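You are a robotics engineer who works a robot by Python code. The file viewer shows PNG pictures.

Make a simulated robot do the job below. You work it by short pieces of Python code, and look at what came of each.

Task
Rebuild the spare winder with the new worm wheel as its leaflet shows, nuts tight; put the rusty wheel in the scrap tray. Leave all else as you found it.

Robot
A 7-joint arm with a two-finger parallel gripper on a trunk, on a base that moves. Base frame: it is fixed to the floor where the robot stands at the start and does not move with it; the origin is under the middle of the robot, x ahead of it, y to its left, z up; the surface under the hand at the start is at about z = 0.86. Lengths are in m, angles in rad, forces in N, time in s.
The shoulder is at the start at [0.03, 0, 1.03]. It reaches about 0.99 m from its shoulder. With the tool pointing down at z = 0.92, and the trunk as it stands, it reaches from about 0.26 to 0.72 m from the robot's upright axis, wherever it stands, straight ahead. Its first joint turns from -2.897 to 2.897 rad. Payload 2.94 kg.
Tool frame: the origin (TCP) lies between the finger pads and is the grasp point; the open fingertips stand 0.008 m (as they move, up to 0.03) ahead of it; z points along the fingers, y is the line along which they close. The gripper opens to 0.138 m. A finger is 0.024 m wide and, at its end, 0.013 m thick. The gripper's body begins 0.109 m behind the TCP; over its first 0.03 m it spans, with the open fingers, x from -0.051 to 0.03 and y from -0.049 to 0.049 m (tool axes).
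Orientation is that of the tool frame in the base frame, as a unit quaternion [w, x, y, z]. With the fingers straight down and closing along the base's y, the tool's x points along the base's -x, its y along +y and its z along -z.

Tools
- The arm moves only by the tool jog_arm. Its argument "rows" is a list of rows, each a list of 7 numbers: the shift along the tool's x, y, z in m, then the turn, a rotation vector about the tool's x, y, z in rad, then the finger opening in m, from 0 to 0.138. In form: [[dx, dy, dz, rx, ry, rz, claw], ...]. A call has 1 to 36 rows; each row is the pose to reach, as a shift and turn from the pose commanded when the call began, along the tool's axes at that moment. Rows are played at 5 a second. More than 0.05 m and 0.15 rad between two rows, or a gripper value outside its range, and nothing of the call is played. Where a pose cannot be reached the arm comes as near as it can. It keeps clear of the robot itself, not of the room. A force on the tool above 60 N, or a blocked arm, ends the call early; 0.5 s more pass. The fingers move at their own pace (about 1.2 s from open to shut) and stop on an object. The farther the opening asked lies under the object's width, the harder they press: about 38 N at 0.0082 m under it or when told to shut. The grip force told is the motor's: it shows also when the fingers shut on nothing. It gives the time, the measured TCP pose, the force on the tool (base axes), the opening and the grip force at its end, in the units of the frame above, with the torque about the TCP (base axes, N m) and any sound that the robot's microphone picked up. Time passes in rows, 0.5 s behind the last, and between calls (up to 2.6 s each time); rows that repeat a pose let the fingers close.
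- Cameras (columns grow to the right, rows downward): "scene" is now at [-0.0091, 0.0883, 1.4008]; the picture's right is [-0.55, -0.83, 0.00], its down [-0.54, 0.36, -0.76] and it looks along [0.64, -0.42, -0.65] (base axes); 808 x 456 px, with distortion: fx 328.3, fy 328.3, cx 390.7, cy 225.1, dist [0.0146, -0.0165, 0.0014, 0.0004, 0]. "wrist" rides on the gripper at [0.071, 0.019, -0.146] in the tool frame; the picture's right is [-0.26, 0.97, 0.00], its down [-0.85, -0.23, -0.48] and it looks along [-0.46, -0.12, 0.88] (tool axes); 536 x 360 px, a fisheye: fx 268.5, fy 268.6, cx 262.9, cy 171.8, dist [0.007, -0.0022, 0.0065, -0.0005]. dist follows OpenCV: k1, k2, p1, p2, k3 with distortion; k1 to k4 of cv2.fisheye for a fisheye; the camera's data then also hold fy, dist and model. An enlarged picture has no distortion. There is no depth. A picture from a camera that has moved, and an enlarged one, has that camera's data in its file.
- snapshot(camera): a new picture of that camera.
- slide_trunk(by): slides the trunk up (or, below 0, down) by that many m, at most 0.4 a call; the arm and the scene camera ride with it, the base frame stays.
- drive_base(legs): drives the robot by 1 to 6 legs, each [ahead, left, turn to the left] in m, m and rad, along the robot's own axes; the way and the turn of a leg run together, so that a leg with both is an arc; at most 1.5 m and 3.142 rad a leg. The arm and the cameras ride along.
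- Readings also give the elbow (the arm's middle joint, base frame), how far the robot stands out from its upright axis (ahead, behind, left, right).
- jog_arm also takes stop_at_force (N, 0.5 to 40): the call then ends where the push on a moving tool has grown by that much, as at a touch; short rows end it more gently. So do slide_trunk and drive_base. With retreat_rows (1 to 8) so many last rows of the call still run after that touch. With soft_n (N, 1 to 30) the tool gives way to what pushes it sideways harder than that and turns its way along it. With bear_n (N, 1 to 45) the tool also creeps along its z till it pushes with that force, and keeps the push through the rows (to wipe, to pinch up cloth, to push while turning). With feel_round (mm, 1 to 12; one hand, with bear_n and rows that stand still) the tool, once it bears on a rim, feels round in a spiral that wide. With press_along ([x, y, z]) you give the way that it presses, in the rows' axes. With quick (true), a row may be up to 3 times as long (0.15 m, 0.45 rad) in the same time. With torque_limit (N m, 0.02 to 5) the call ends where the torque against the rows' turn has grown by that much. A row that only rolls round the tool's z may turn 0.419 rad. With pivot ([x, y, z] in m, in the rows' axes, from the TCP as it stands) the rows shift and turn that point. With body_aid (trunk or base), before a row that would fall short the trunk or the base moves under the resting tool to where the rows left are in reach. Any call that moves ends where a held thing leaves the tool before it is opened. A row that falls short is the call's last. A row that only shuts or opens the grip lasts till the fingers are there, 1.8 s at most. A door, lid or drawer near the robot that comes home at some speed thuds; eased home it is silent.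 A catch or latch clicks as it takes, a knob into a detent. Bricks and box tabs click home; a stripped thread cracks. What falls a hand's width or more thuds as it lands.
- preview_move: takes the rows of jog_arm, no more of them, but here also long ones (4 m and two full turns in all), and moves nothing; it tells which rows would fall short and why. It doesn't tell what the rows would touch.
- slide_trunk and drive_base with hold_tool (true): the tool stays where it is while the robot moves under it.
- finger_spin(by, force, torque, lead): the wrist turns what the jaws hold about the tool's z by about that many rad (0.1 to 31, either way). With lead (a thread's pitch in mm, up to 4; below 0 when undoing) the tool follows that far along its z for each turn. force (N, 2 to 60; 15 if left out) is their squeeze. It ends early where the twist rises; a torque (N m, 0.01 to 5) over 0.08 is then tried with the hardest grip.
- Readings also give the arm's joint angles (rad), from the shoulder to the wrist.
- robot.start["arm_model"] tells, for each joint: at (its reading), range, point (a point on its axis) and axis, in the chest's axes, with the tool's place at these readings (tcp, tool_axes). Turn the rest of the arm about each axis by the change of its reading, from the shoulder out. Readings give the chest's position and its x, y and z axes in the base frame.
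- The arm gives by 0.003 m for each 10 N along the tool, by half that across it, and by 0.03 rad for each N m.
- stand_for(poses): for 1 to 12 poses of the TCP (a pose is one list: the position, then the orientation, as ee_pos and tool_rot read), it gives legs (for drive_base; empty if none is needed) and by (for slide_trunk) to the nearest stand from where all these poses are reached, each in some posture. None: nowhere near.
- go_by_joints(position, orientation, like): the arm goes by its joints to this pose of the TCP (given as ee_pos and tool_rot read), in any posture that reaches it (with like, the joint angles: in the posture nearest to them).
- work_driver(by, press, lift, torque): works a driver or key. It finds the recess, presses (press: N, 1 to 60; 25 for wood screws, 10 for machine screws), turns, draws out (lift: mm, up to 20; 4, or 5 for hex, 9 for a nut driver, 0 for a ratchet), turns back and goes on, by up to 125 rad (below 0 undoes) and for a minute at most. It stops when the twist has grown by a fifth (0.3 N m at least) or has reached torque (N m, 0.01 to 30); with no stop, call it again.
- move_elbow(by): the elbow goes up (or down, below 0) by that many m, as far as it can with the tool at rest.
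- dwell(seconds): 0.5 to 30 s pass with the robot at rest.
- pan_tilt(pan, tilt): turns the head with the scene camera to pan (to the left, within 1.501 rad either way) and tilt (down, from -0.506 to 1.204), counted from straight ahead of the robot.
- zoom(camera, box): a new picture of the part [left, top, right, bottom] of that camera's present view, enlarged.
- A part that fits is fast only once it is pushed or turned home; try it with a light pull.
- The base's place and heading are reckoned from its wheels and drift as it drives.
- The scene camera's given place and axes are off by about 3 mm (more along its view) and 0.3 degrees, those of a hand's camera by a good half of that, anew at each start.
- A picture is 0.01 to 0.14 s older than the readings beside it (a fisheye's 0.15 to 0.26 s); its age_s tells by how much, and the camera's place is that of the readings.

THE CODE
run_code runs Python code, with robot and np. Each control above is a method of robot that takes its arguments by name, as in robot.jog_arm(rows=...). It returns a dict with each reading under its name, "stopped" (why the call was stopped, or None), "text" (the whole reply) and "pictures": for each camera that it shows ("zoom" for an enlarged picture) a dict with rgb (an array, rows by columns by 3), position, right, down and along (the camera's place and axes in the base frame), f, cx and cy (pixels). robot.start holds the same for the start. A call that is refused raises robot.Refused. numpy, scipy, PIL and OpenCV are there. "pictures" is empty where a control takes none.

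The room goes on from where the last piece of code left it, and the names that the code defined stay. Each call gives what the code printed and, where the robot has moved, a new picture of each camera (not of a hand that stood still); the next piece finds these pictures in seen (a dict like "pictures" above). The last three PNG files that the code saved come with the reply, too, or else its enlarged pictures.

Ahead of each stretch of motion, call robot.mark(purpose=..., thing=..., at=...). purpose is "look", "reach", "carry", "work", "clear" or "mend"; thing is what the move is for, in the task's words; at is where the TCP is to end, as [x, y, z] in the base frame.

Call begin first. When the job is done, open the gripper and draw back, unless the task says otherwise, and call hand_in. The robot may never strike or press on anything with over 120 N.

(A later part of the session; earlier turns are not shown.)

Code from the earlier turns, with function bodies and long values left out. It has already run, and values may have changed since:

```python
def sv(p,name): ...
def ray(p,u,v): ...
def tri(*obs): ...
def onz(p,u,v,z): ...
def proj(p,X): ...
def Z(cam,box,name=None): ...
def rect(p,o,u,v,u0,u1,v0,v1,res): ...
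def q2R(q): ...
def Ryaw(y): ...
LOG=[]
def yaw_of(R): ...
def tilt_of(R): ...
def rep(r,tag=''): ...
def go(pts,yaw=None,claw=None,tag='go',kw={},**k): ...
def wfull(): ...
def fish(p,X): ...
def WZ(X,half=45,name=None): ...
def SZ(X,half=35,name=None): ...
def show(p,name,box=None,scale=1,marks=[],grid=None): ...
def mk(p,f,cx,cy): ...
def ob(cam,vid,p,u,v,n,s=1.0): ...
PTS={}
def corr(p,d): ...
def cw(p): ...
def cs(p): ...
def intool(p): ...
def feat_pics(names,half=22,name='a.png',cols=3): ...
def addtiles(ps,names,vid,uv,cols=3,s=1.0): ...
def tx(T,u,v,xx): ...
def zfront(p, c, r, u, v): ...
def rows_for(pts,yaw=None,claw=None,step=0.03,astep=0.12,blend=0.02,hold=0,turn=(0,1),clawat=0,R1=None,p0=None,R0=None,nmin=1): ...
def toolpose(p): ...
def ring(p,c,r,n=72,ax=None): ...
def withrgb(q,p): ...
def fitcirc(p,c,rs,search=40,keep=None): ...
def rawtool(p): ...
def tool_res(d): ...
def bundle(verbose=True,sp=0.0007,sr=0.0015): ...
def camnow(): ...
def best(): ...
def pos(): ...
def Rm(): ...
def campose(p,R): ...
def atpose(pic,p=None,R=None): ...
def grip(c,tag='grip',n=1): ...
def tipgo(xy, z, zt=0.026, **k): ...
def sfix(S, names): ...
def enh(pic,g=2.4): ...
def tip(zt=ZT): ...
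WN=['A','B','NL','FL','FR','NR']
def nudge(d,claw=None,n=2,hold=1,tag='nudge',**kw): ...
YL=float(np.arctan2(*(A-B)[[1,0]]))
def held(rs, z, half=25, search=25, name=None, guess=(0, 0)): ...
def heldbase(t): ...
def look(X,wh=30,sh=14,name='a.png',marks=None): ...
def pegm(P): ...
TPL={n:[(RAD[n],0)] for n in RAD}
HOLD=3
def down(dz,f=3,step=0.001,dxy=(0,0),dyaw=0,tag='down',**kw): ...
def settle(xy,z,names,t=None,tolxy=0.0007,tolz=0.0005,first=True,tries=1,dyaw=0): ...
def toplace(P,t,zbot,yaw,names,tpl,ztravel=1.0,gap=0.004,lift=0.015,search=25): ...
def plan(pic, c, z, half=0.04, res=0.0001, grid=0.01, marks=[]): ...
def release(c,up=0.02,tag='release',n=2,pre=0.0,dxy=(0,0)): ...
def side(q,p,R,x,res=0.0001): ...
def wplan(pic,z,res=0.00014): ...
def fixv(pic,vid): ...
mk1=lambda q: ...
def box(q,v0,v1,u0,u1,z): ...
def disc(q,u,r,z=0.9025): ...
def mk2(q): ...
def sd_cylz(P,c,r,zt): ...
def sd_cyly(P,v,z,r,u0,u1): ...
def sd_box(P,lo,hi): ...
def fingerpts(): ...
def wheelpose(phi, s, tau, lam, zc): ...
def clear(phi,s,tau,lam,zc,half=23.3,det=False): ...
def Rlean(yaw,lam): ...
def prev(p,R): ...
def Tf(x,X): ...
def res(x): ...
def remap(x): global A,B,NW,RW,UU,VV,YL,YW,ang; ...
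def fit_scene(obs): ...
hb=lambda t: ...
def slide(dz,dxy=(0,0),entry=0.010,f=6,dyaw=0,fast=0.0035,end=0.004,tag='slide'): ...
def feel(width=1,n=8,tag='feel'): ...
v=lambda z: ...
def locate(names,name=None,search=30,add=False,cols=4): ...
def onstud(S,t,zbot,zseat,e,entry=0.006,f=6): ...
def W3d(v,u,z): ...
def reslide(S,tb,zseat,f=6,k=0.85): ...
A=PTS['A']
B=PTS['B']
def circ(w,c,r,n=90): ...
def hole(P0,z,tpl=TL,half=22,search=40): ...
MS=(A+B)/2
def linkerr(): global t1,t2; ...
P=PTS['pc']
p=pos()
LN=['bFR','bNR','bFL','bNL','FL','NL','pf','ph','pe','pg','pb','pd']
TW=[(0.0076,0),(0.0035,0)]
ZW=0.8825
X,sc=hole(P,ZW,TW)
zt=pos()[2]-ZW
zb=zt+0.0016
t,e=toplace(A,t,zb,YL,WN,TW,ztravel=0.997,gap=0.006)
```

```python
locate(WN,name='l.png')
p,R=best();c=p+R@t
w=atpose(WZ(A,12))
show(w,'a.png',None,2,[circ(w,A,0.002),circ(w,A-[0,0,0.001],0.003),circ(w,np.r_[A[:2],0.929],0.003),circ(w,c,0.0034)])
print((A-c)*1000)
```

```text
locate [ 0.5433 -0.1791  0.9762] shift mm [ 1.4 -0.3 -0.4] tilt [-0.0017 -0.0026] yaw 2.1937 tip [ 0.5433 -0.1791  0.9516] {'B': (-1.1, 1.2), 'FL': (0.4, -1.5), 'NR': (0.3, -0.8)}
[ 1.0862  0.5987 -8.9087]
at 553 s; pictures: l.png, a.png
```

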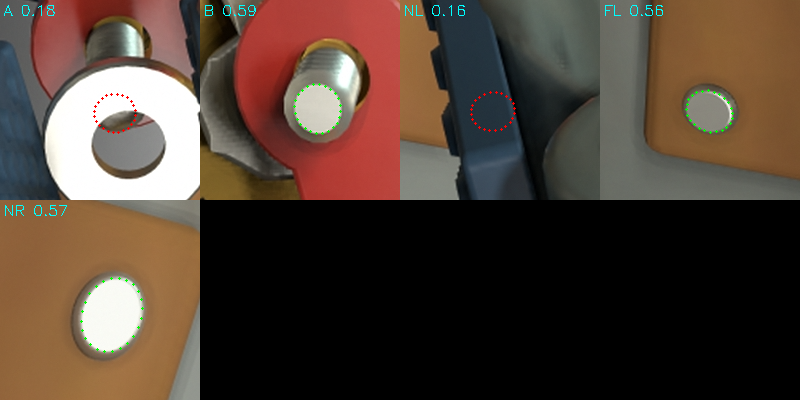

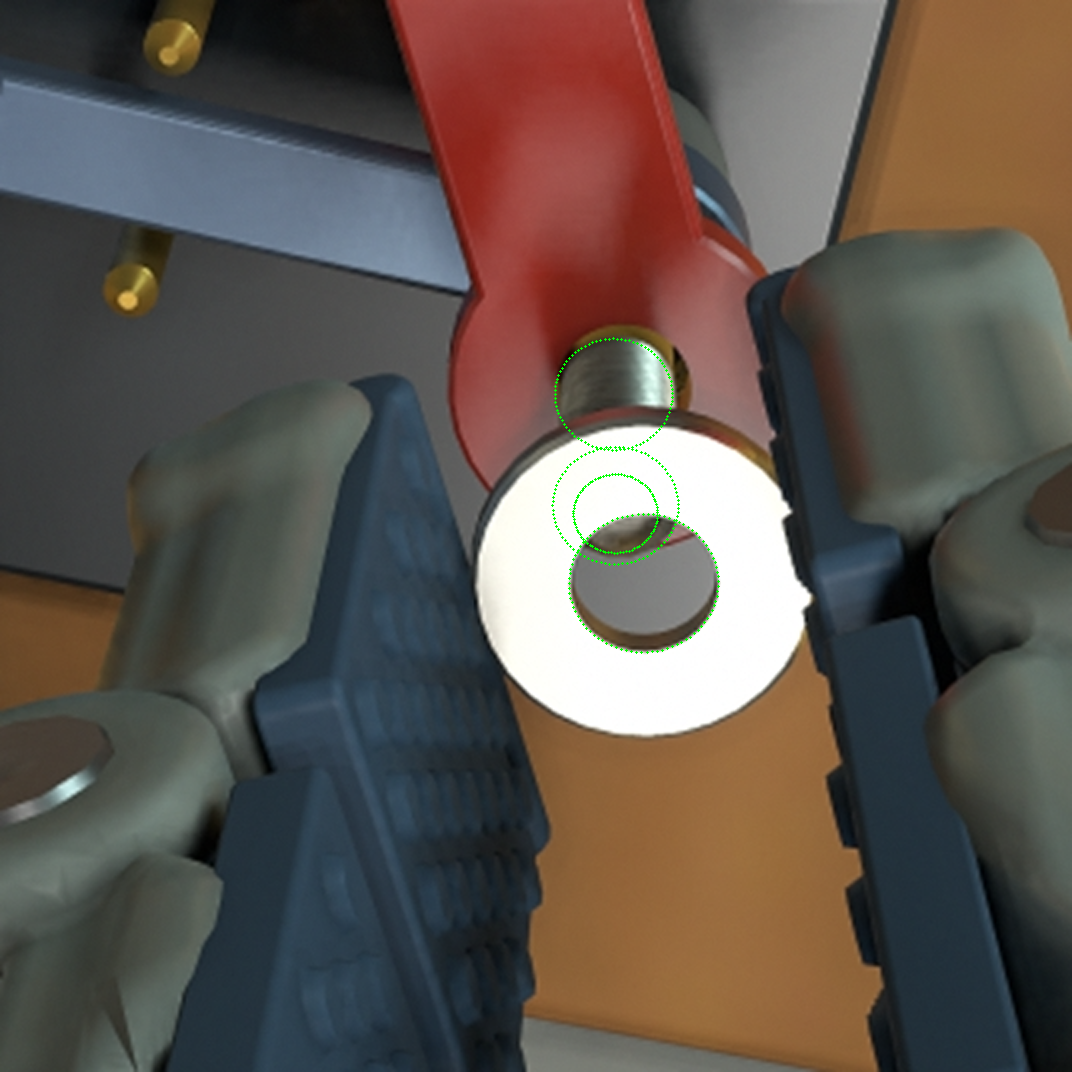

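```python
left=onstud(A,t,zb,0.9318,e*0.85,entry=0.012,f=3)
t=held(TW,zt,guess=t[:2],search=20)
w,s=look(A+np.array([0,0,-0.012]),26,14)
```

```text
slide t 555.5 p [ 0.5449 -0.1765  0.9688] yaw 2.1928 tilt [-0.0018  0.0009] F [-0.1, -0.4, -0.2] T [0.03, -0.04, -0.03] op 0.0161 ff 12.1 stop: stopped in row 9: the force on the tool changed by as much as was asked; the commanded pose now lies on the row's line, as far along as the tool got
locate [ 0.545  -0.1773  0.9688] shift mm [ 0.  -0.1 -0. ] tilt [ 0.0005 -0.0002] yaw 2.1930 tip [ 0.545  -0.1773  0.9442] {'A': (0.2, -0.2), 'B': (-0.2, 0.4), 'FL': (0.0, 0.1), 'NR': (-0.4, -0.5)}
bottom [ 0.545  -0.1772  0.9451] above seat mm 13.29494641762896 off mm [0.6074 1.2267]
held [-0.0395 -0.0623 22.1153] score 0.63 base [ 0.545  -0.1772  0.9467]
at 555 s; pictures: scene, wrist, a.png
```

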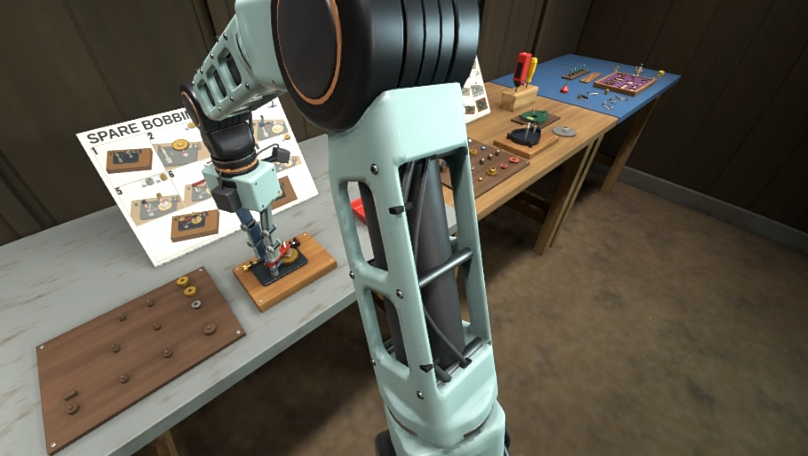

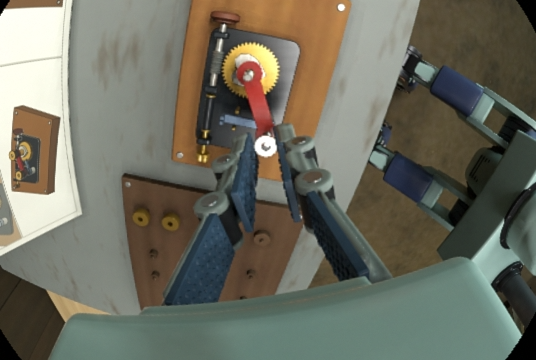

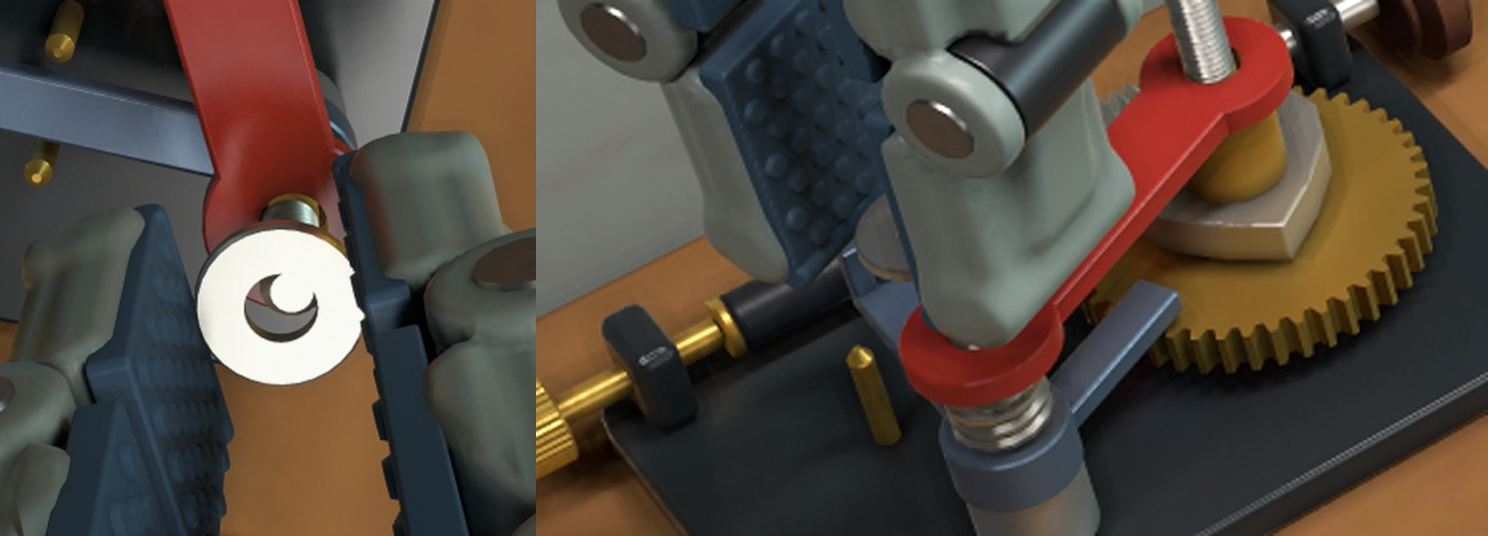

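```python
tb=np.r_[t[:2],zb]
left=reslide(A,tb,0.9318,f=3,k=0.85)
t=held(TW,zt,guess=t[:2],search=20)
w,s=look(A+np.array([0,0,-0.012]),26,14)
```

```text
reslide t 558.4 p [ 0.5449 -0.1784  0.9567] yaw 2.1928 tilt [-0.0018  0.0009] F [0.2, 0.5, 1.0] T [-0.01, -0.03, 0.03] op 0.0161 ff 11.4 stop: None
locate [ 0.5446 -0.1781  0.955 ] shift mm [-0.1  0.4 -0.8] tilt [ 0.0002 -0.001 ] yaw 2.1938 tip [ 0.5446 -0.1782  0.9304] {'A': (-0.0, -0.2), 'B': (0.3, 0.3), 'FL': (0.1, -0.2), 'NR': (-0.6, 0.3)}
bottom [ 0.5446 -0.1781  0.9313] above seat mm -0.5364792803624896 off mm [0.1769 0.3454]
held [-0.0431 -0.0491 22.1153] score 0.53 base [ 0.5446 -0.1781  0.9329]
at 558 s; pictures: scene, wrist, a.png
```

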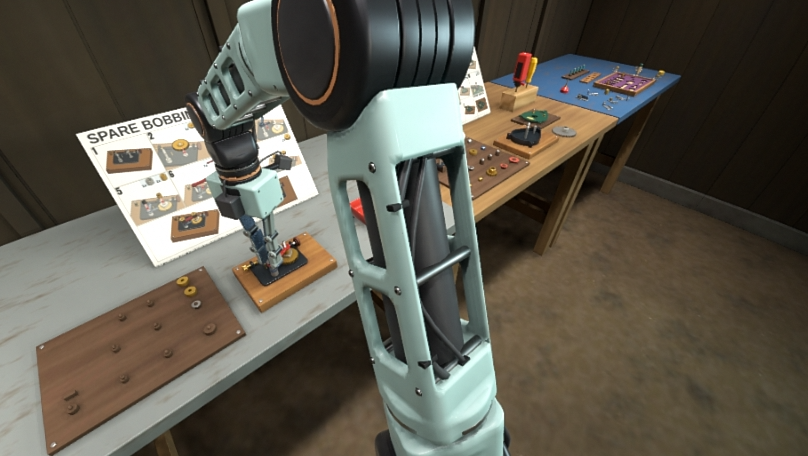

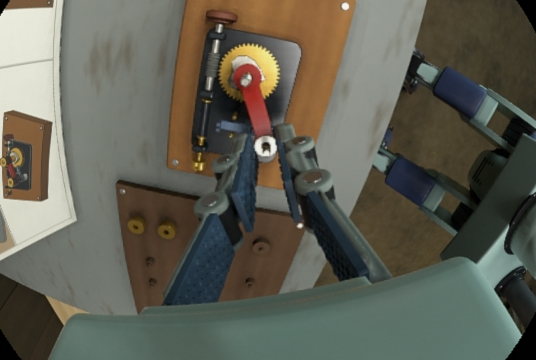

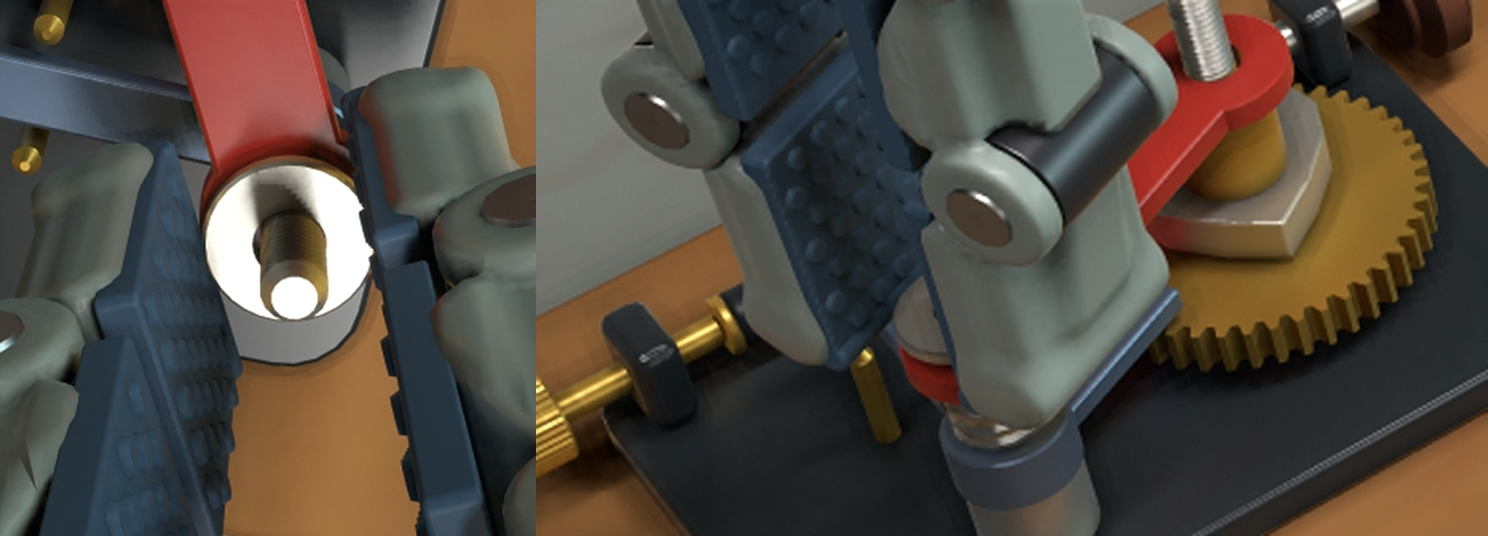

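```python
robot.mark(purpose='clear',thing='washer',at=[float(A[0]),float(A[1]),0.981])
release(0.026,up=0.026,n=3)
P=PTS['pa']
robot.mark(purpose='reach',thing='washer',at=[float(P[0]),float(P[1]),0.9045])
p=pos()
go([[p[0],p[1],0.984],[P[0],P[1],0.965],[P[0],P[1],0.915]],yaw=2.65,claw=0.026,turn=(0.1,0.8),hold=HOLD,step=0.027)
LN=['bFR','bNR','bFL','bNL','FL','NL','pf','pc','pe','pb','pd','B']
locate(LN,name='l.png')
X,sc=hole(P,ZW,TW);print(X,sc)
w,s=look(P,45,20)
show(cs(SZ(MS+[0,0,-0.02],22)),'b.png',None,1.3,[]);
```

```text
release t 559.8 p [ 0.543  -0.1776  0.9826] yaw 2.1928 tilt [-0.0018  0.0009] F [0.4, 0.4, -0.4] T [0.0, 0.0, -0.02] op 0.0263 ff 0.0 stop: None
go t 562.5 p [ 0.5659 -0.0291  0.9141] yaw 2.6526 tilt [-0.0005 -0.0019] F [0.4, 0.2, -0.8] T [-0.03, 0.03, -0.02] op 0.0263 ff 0.0 stop: None
locate [ 0.566  -0.0294  0.9137] shift mm [-0.2  0.  -0.4] tilt [ 0.0005 -0.0025] yaw 2.6531 tip [ 0.566  -0.0295  0.8891] {'bFR': (-0.6, -0.6), 'bNR': (-0.0, 0.6), 'bFL': (0.2, 0.8), 'FL': (-0.3, -0.2), 'NL': (-0.0, 0.2), 'pf': (0.1, -0.9), 'pe': (-0.2, -0.7), 'pb': (0.5, 0.9), 'pd': (0.4, 0.1)}
[ 0.5655 -0.0288  0.8825] 0.6121677096047594
at 563 s; pictures: scene, wrist, l.png, a.png, b.png
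```

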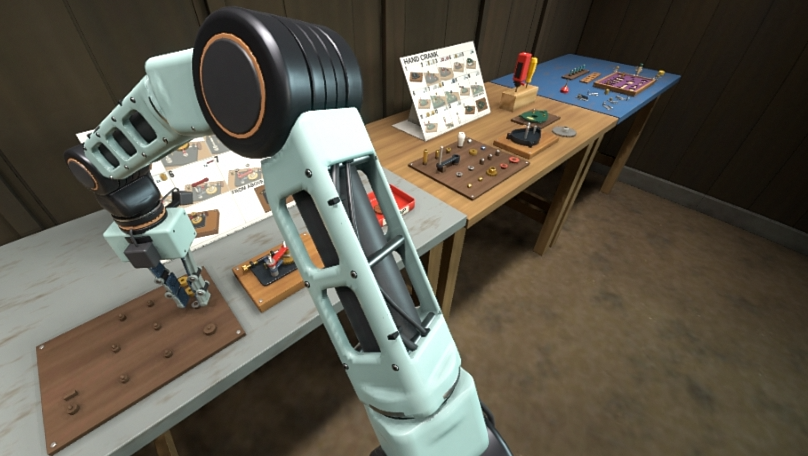

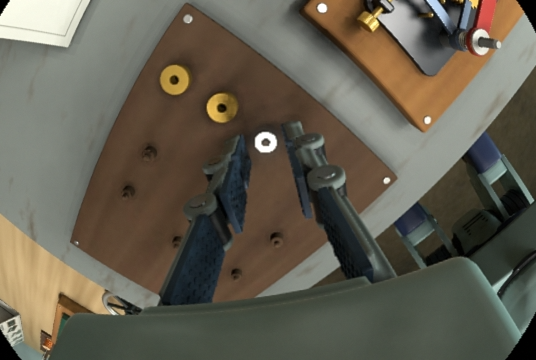

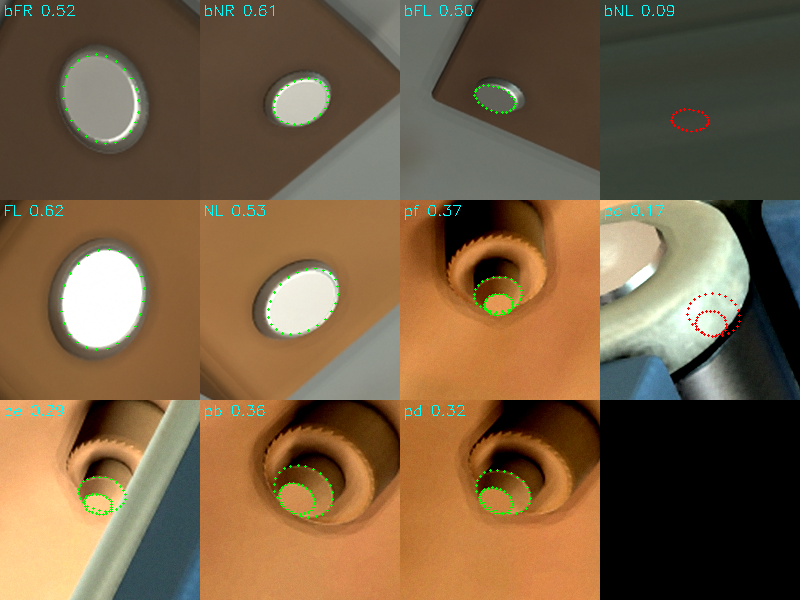

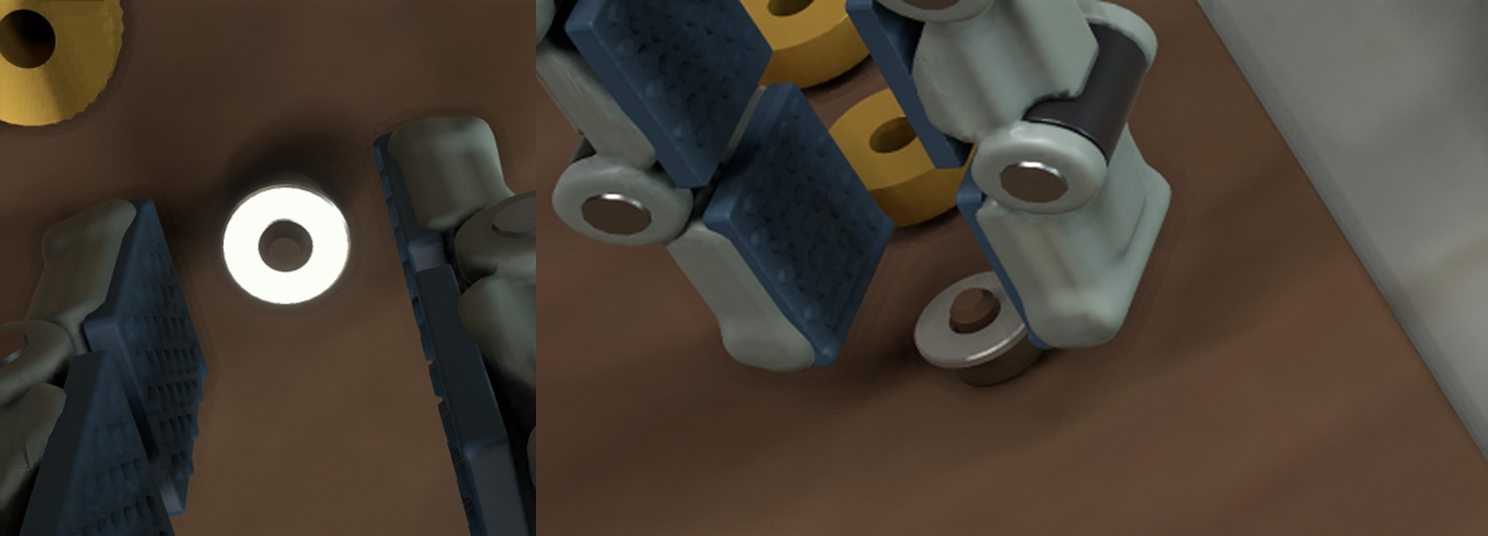

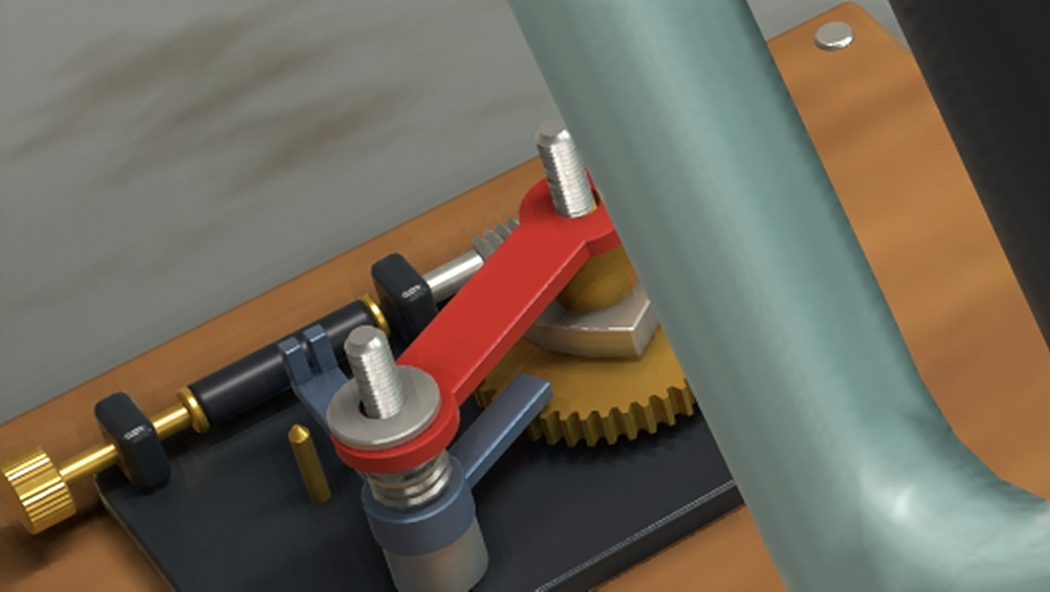

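```python
e=settle(X,0.9045,LN,tolz=0.0009,tolxy=0.001)
grip(0.0125,n=3)
locate(LN)
zt=pos()[2]-ZW
t=held(TW,zt,name='h.png');print(zt)
w,s=look(P,25,14)
```

```text
settle t 563.6 p [ 0.566  -0.0273  0.906 ] yaw 2.6526 tilt [-0.0005 -0.0019] F [-0.7, 0.0, 0.3] T [-0.02, -0.02, -0.03] op 0.0263 ff 0.1 stop: None
locate [ 0.5653 -0.0282  0.905 ] shift mm [-1.  -0.2 -0.8] tilt [ 0.0004 -0.0026] yaw 2.6533 tip [ 0.5653 -0.0282  0.8804] {'bFR': (-0.3, -0.6), 'bNR': (0.1, 0.7), 'bFL': (0.1, 0.7), 'FL': (-0.0, -0.1), 'NL': (-0.5, 0.5), 'pf': (0.2, -0.9), 'pe': (-0.2, -0.6), 'pb': (0.6, 0.9), 'pd': (0.5, -0.0)}
left mm [ 0.1829 -0.5397 -0.5445]
grip t 564.8 p [ 0.566  -0.0273  0.9061] yaw 2.6526 tilt [-0.0005 -0.0019] F [-0.3, 0.1, -0.7] T [0.02, 0.02, 0.0] op 0.0156 ff 10.7 stop: None
locate [ 0.5653 -0.0281  0.9052] shift mm [-1.1 -0.1 -0.8] tilt [ 0.0005 -0.0025] yaw 2.6533 tip [ 0.5653 -0.0282  0.8806] {'bFR': (-0.3, -0.6), 'bNR': (0.1, 0.7), 'bFL': (0.1, 0.8), 'FL': (0.1, -0.1), 'NL': (-0.6, 0.4), 'pf': (0.2, -0.8), 'pe': (-0.2, -0.7), 'pb': (0.6, 0.9), 'pd': (0.4, -0.0)}
held [ 0.7384 -0.0875 22.6883] score 0.66 base [ 0.566  -0.0284  0.8825]
0.02268732160923126
at 565 s; pictures: scene, wrist, h.png, a.png
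```

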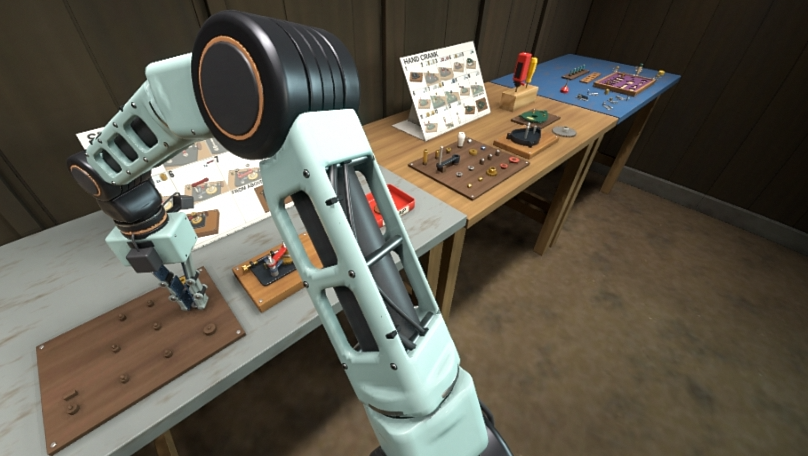

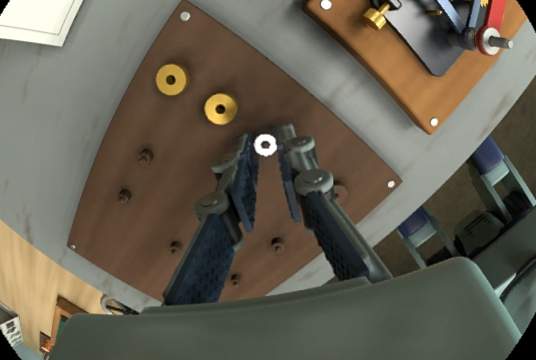

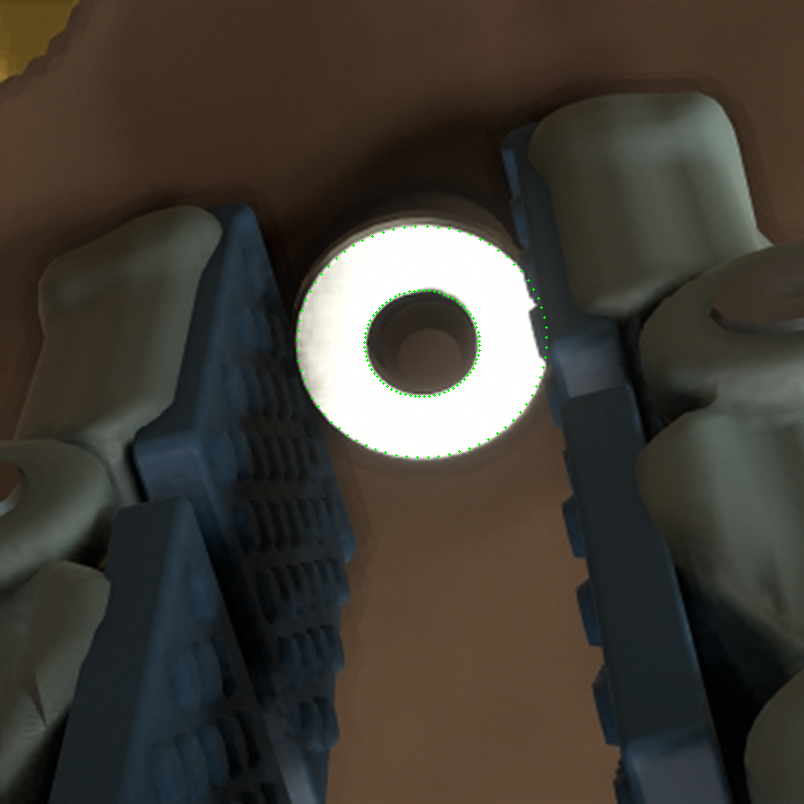

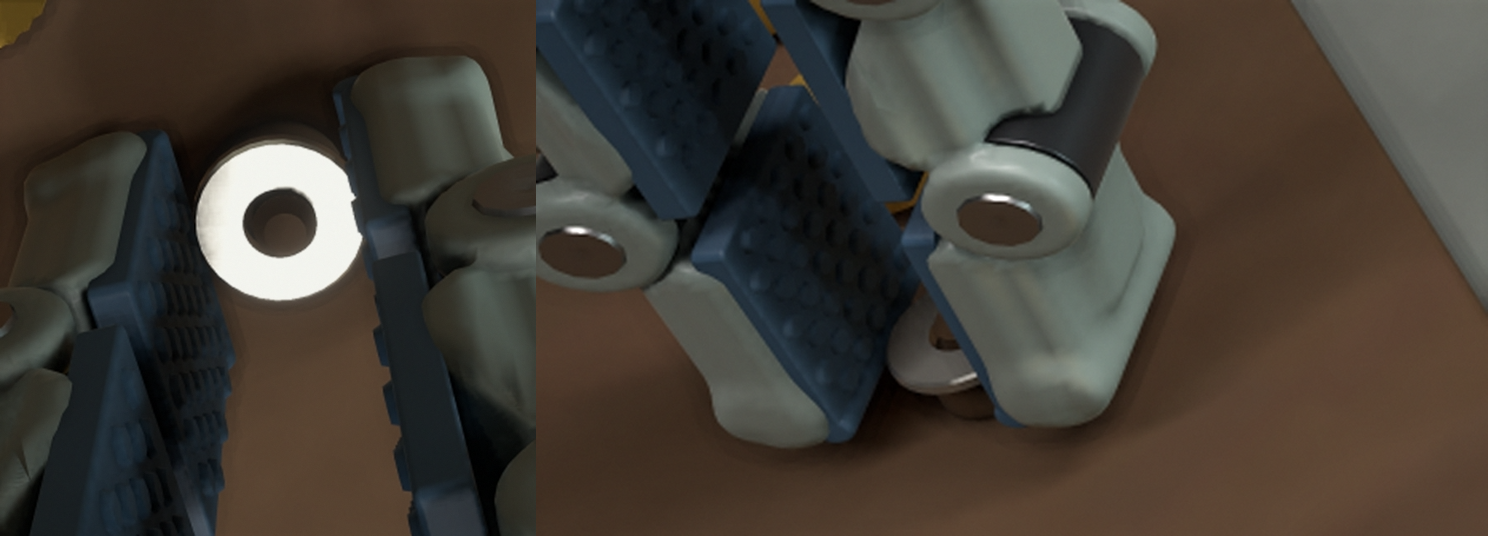

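```python
robot.mark(purpose='carry',thing='washer',at=[float(B[0]),float(B[1]),0.9555])
zb=zt+0.0016
t,e=toplace(B,t,zb,2.35,WN,TW,ztravel=0.997,gap=0.006)
w,s=look(B+np.array([0,0,0.0]),26,14)
```

```text
go t 568.3 p [ 0.5699 -0.2173  0.9755] yaw 2.3449 tilt [ 0.0037 -0.0016] F [-0.6, -0.2, -0.4] T [0.01, 0.02, -0.02] op 0.0156 ff 10.6 stop: None
drop B
locate [ 0.5708 -0.2174  0.9756] shift mm [0.2 0.2 0.1] tilt [ 0.0039 -0.0004] yaw 2.3458 tip [ 0.5709 -0.2174  0.951 ] {'A': (0.1, -0.1), 'NL': (0.4, 0.1), 'FL': (0.1, 0.4), 'FR': (-0.4, -0.0), 'NR': (-0.4, -0.2)}
held [ 0.7883 -0.1026 22.6885] score 0.64 base [ 0.5715 -0.2179  0.9529]
to target mm [ 0.6859  1.0809 -5.9793]
at 568 s; pictures: scene, wrist, a.png
```

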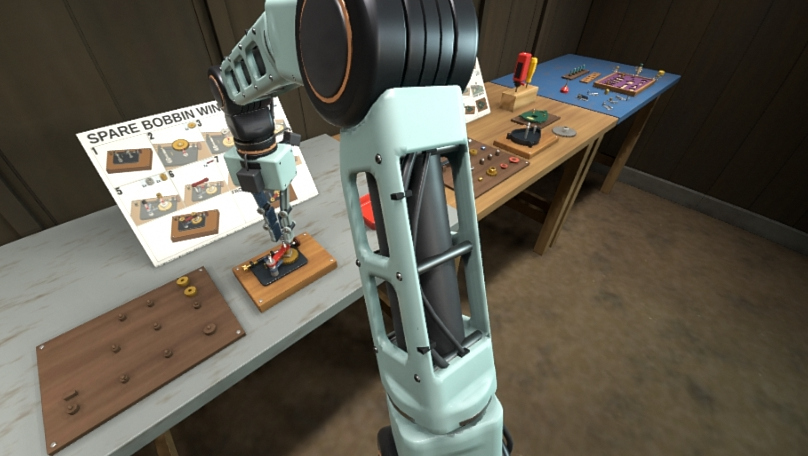

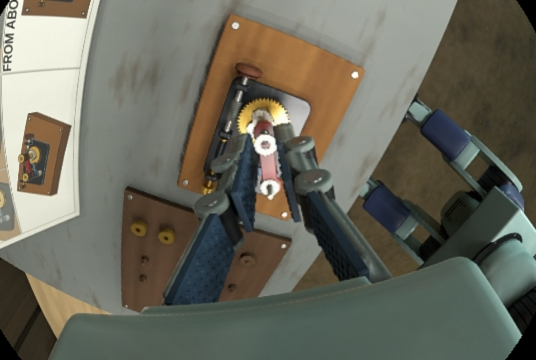

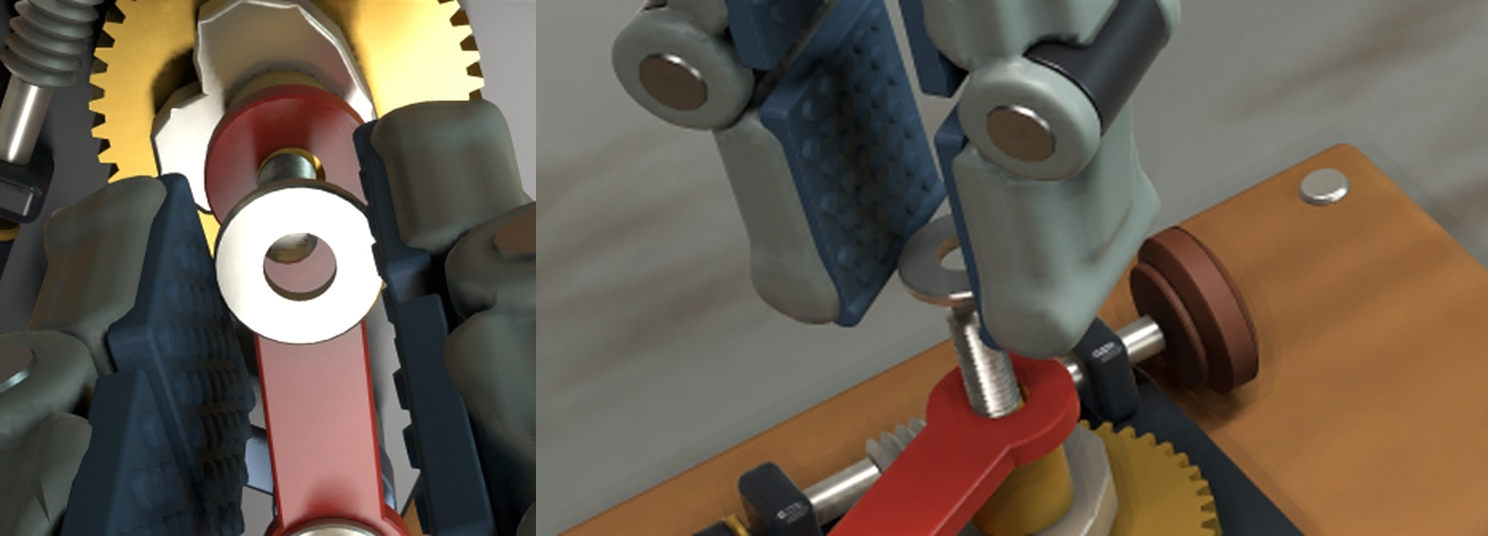

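```python
left=onstud(B,t,zb,0.9314,e*0.5,entry=0.011,f=3)
t=held(TW,zt,guess=t[:2],search=20)
w,s=look(B+np.array([0,0,-0.012]),26,14)
```

```text
slide t 572.1 p [ 0.5706 -0.2158  0.9559] yaw 2.3449 tilt [ 0.0037 -0.0016] F [-0.2, -0.7, 0.1] T [0.02, 0.0, 0.01] op 0.0156 ff 10.9 stop: None
locate [ 0.5708 -0.216   0.9559] shift mm [0.3 0.3 0.1] tilt [ 0.0041 -0.0007] yaw 2.3461 tip [ 0.5709 -0.2161  0.9313] {'A': (0.1, -0.2), 'B': (0.2, 0.3), 'NL': (0.3, -0.1), 'FL': (0.1, 0.4), 'FR': (-0.5, -0.1), 'NR': (-0.5, -0.3)}
bottom [ 0.5715 -0.2166  0.9316] above seat mm 0.19724491707717728 off mm [-0.6795  0.221 ]
held [ 0.7621 -0.1756 22.6874] score 0.53 base [ 0.5715 -0.2165  0.9332]
at 572 s; pictures: scene, wrist, a.png
```

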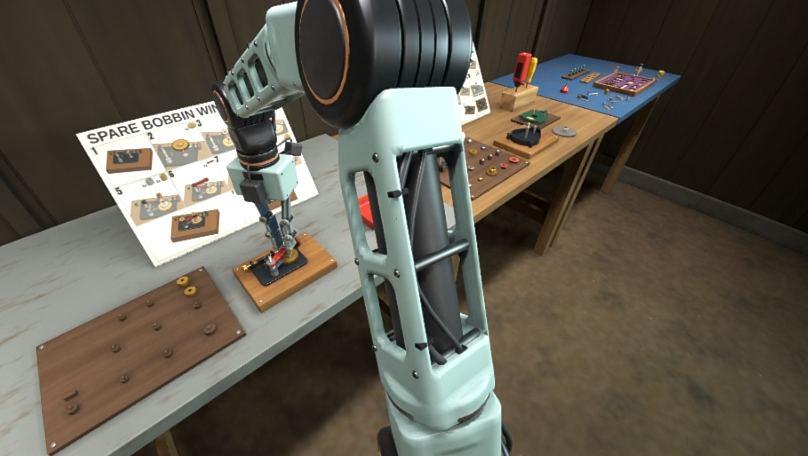

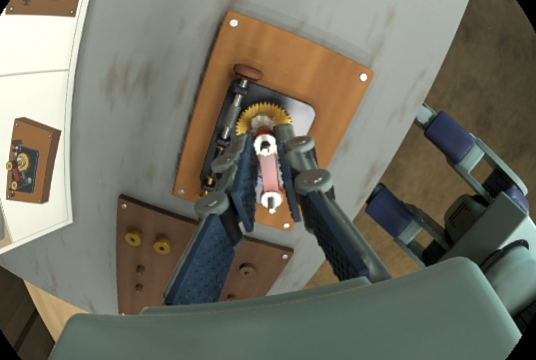

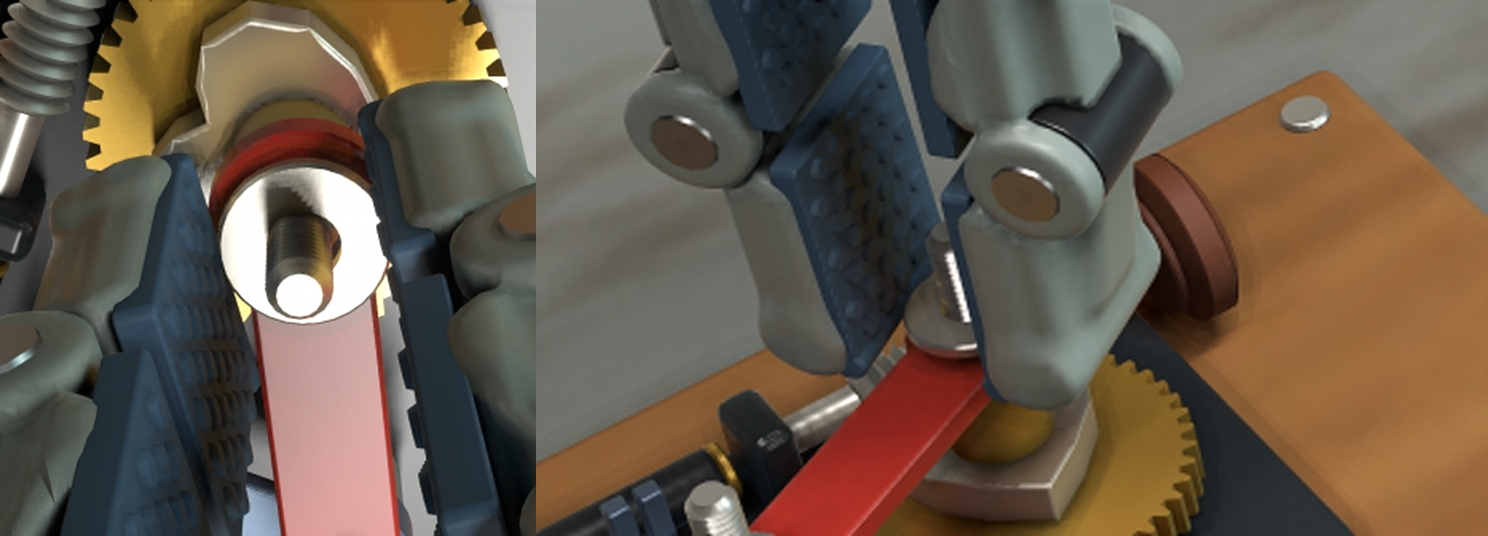

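```python
robot.mark(purpose='clear',thing='washer',at=[float(B[0]),float(B[1]),0.981])
release(0.028,up=0.026,n=3)
P=PTS['N2']
robot.mark(purpose='reach',thing='nut',at=[float(P[0]),float(P[1]),0.9025])
p=pos()
go([[p[0],p[1],0.984],[P[0],P[1],0.965],[P[0],P[1],0.916]],yaw=2.9,claw=0.032,turn=(0.1,0.8),hold=HOLD,step=0.027)
LN=['bFR','bNR','bFL','FL','NL','pf','pc','pe','pb','pd','pa']
locate(LN,name='l.png')
w,s=look(P,35,20)
for tag,r in LOG:
    if 'spin' in tag: print(tag,r['text'].replace('\n',' | ')[:260],'...',r['text'][r['text'].find('head pan'):])
print([k for k in TPL],TPL.get('N1'))
```

```text
release t 573.6 p [ 0.5717 -0.2157  0.9826] yaw 2.3449 tilt [0.0045 0.0003] F [-0.1, -0.5, 0.3] T [0.03, 0.01, -0.02] op 0.0286 ff 0.0 stop: None
go t 576.7 p [ 0.6043 -0.0241  0.9166] yaw 2.8991 tilt [-0.0025 -0.0037] F [0.2, -0.1, -0.6] T [-0.03, -0.01, 0.0] op 0.0324 ff 0.1 stop: None
locate [ 0.6041 -0.0245  0.9154] shift mm [-0.3 -0.2 -0.5] tilt [-0.0032 -0.0028] yaw 2.9009 tip [ 0.604  -0.0245  0.8908] {'bFR': (0.0, -0.8), 'bNR': (0.0, 0.4), 'bFL': (0.5, 0.4), 'FL': (-0.3, -0.5), 'NL': (0.0, -0.1), 'pf': (-0.1, -1.1), 'pb': (0.5, 0.3), 'pd': (0.3, -0.9), 'pa': (-0.3, 1.5)}
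spin time_s: 53.5 | ee_pos: [0.5465, -0.1843, 0.9628] | tool_rot: [0.004, -0.472, 0.882, 0.005] | force: [-0.4, -0.3, 0.7] | mean force: [-0.16, -0.11, -0.17] | ft_torque: [-0.02, -0.04, -0.02] | opening: 0.0315 | finger_force: 0.0 | joint angles: [0.38, 0.522, 0.0 ... head pan, tilt: [-0.583, 0.702]
fingers rolled: -12.601
strokes: 5
spin time_s: 107.9 | ee_pos: [0.5471, -0.184, 0.9716] | tool_rot: [-0.001, 0.994, -0.113, -0.004] | force: [-0.3, 0.1, -1.0] | ft_torque: [0.0, 0.01, 0.03] | opening: 0.0203 | finger_force: 37.5 | joint angles: [0.75, 0.593, 0.63, 1.384, -0.351, 1.283, -3.016] | el ... head pan, tilt: [-0.583, 0.702]
fingers rolled: -14.486
strokes: 6
stopped: it has come off its thread and is still held
spin time_s: 188.6 | ee_pos: [0.5737, -0.2221, 0.9646] | tool_rot: [-0.005, 0.954, -0.301, 0.001] | force: [0.2, -0.5, -0.1] | mean force: [-0.03, -0.03, -0.13] | ft_torque: [-0.02, 0.02, 0.0] | opening: 0.0317 | finger_force: 0.0 | joint angles: [0.668, 0.677, 0.4 ... head pan, tilt: [-0.583, 0.702]
fingers rolled: -17.628
strokes: 7
spin time_s: 227.3 | ee_pos: [0.5751, -0.2212, 0.9712] | tool_rot: [-0.001, 0.955, -0.298, -0.005] | force: [-0.5, 0.6, 0.9] | ft_torque: [0.0, -0.01, -0.02] | opening: 0.0205 | finger_force: 38.3 | joint angles: [0.653, 0.681, 0.463, 1.187, -0.29, 1.347, -2.749] | ... head pan, tilt: [-0.583, 0.702]
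fingers rolled: -9.425
strokes: 4
stopped: it has come off its thread and is still held
['A', 'B', 'NL', 'FL', 'FR', 'NR', 'bFR', 'bNR', 'bFL', 'bNL', 'pa', 'pb', 'pc', 'pd', 'pe', 'pf', 'pg', 'ph'] None
at 577 s; pictures: scene, wrist, l.png, a.png
```

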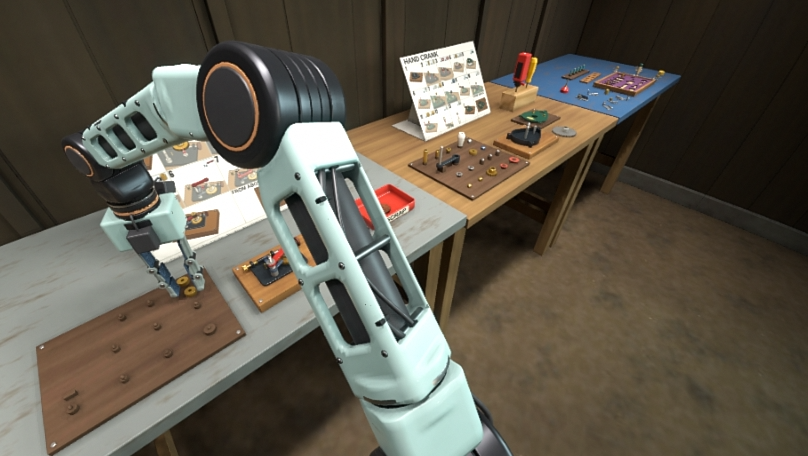

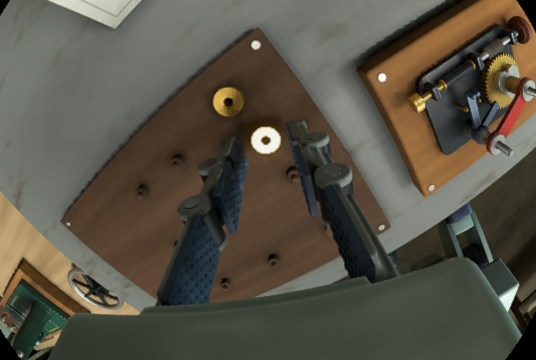

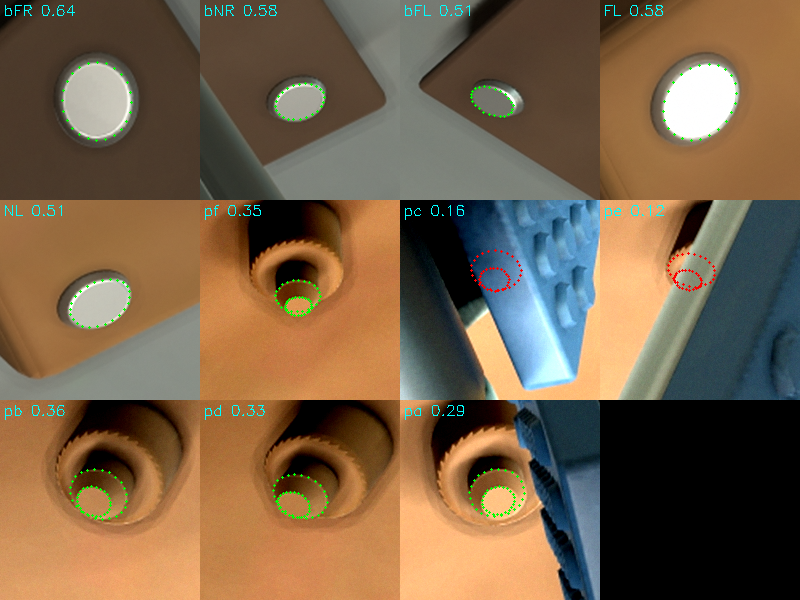

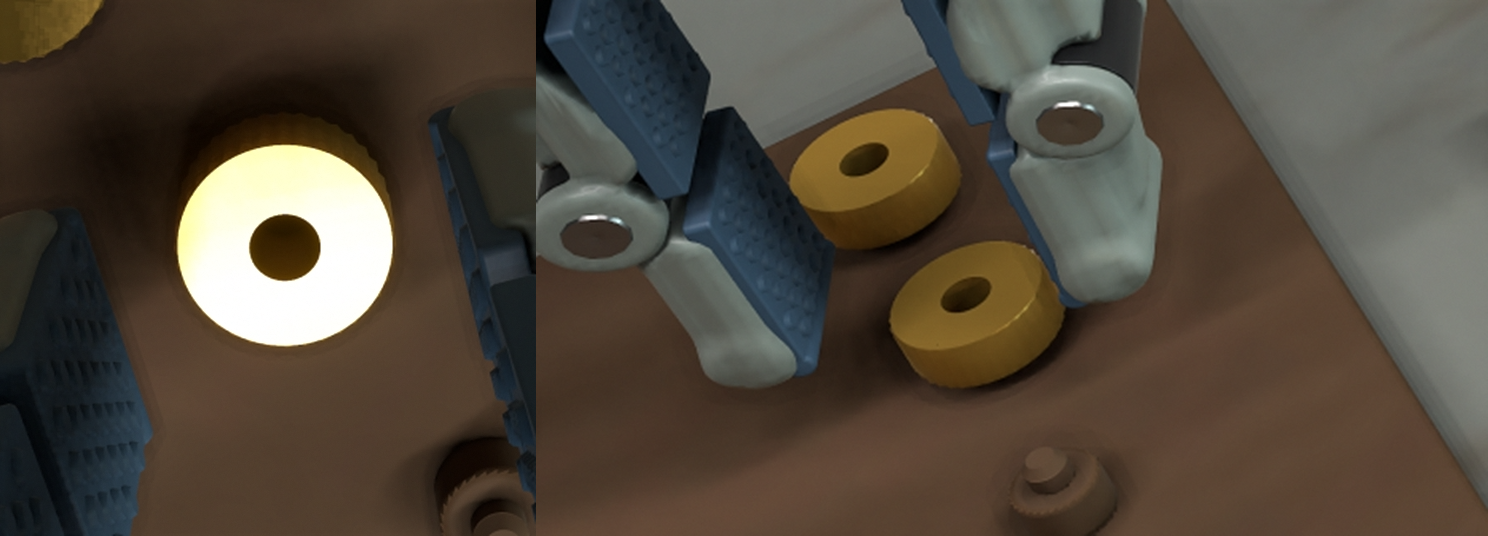

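```python
TN=[(0.0099,0),(0.0033,0)];ZN=0.8845
c=np.r_[P[:2],ZN];w=atpose(WZ(c,22));m,sc,E=fitcirc(w,c,TN,40);X=onz(w,m[0],m[1],ZN);print(X,sc);show(w,'f.png',None,1.5,[E])
e=settle(X,0.9025,LN,t=np.array([0,0,0.018]),tolz=0.001,tolxy=0.0005)
t=held(TN,pos()[2]-ZN,name='h.png')
```

```text
[ 0.6046 -0.0249  0.8845] 0.6306100921519712
settle t 578.0 p [ 0.6051 -0.0246  0.9023] yaw 2.8991 tilt [-0.0025 -0.0037] F [-0.6, 0.1, 0.5] T [0.01, -0.01, 0.0] op 0.0324 ff 0.1 stop: None
locate [ 0.6054 -0.0255  0.9029] shift mm [-0.1  0.1  0.3] tilt [-0.0028 -0.0027] yaw 2.9010 tip [ 0.6053 -0.0256  0.8783] {'bFR': (-0.0, -0.7), 'bNR': (0.0, 0.6), 'bFL': (0.2, 0.5), 'FL': (-0.3, -0.5), 'NL': (0.5, -0.3), 'pf': (-0.1, -0.9), 'pb': (0.5, 0.2), 'pd': (0.2, -0.9), 'pa': (-0.6, 1.5)}
settle t 579.1 p [ 0.6049 -0.0243  0.9032] yaw 2.8991 tilt [-0.0025 -0.0037] F [0.4, 1.3, 0.8] T [-0.03, -0.02, -0.03] op 0.0324 ff 0.0 stop: None
locate [ 0.6045 -0.0249  0.9028] shift mm [-0.3  0.1 -0. ] tilt [-0.0041 -0.0023] yaw 2.9009 tip [ 0.6044 -0.025   0.8782] {'bFR': (-0.2, -0.9), 'bNR': (0.1, 0.3), 'bFL': (0.4, 0.8), 'FL': (0.0, -0.6), 'NL': (-0.4, -0.2), 'pf': (0.1, -1.3), 'pb': (0.4, 0.5), 'pd': (0.1, -0.7), 'pa': (-0.2, 1.6)}
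left mm [ 0.2108  0.0207 -0.318 ]
held [ 0.2327 -0.0586 18.3171] score 0.61 base [ 0.6047 -0.025   0.8845]
at 579 s; pictures: scene, wrist, f.png, h.png
```

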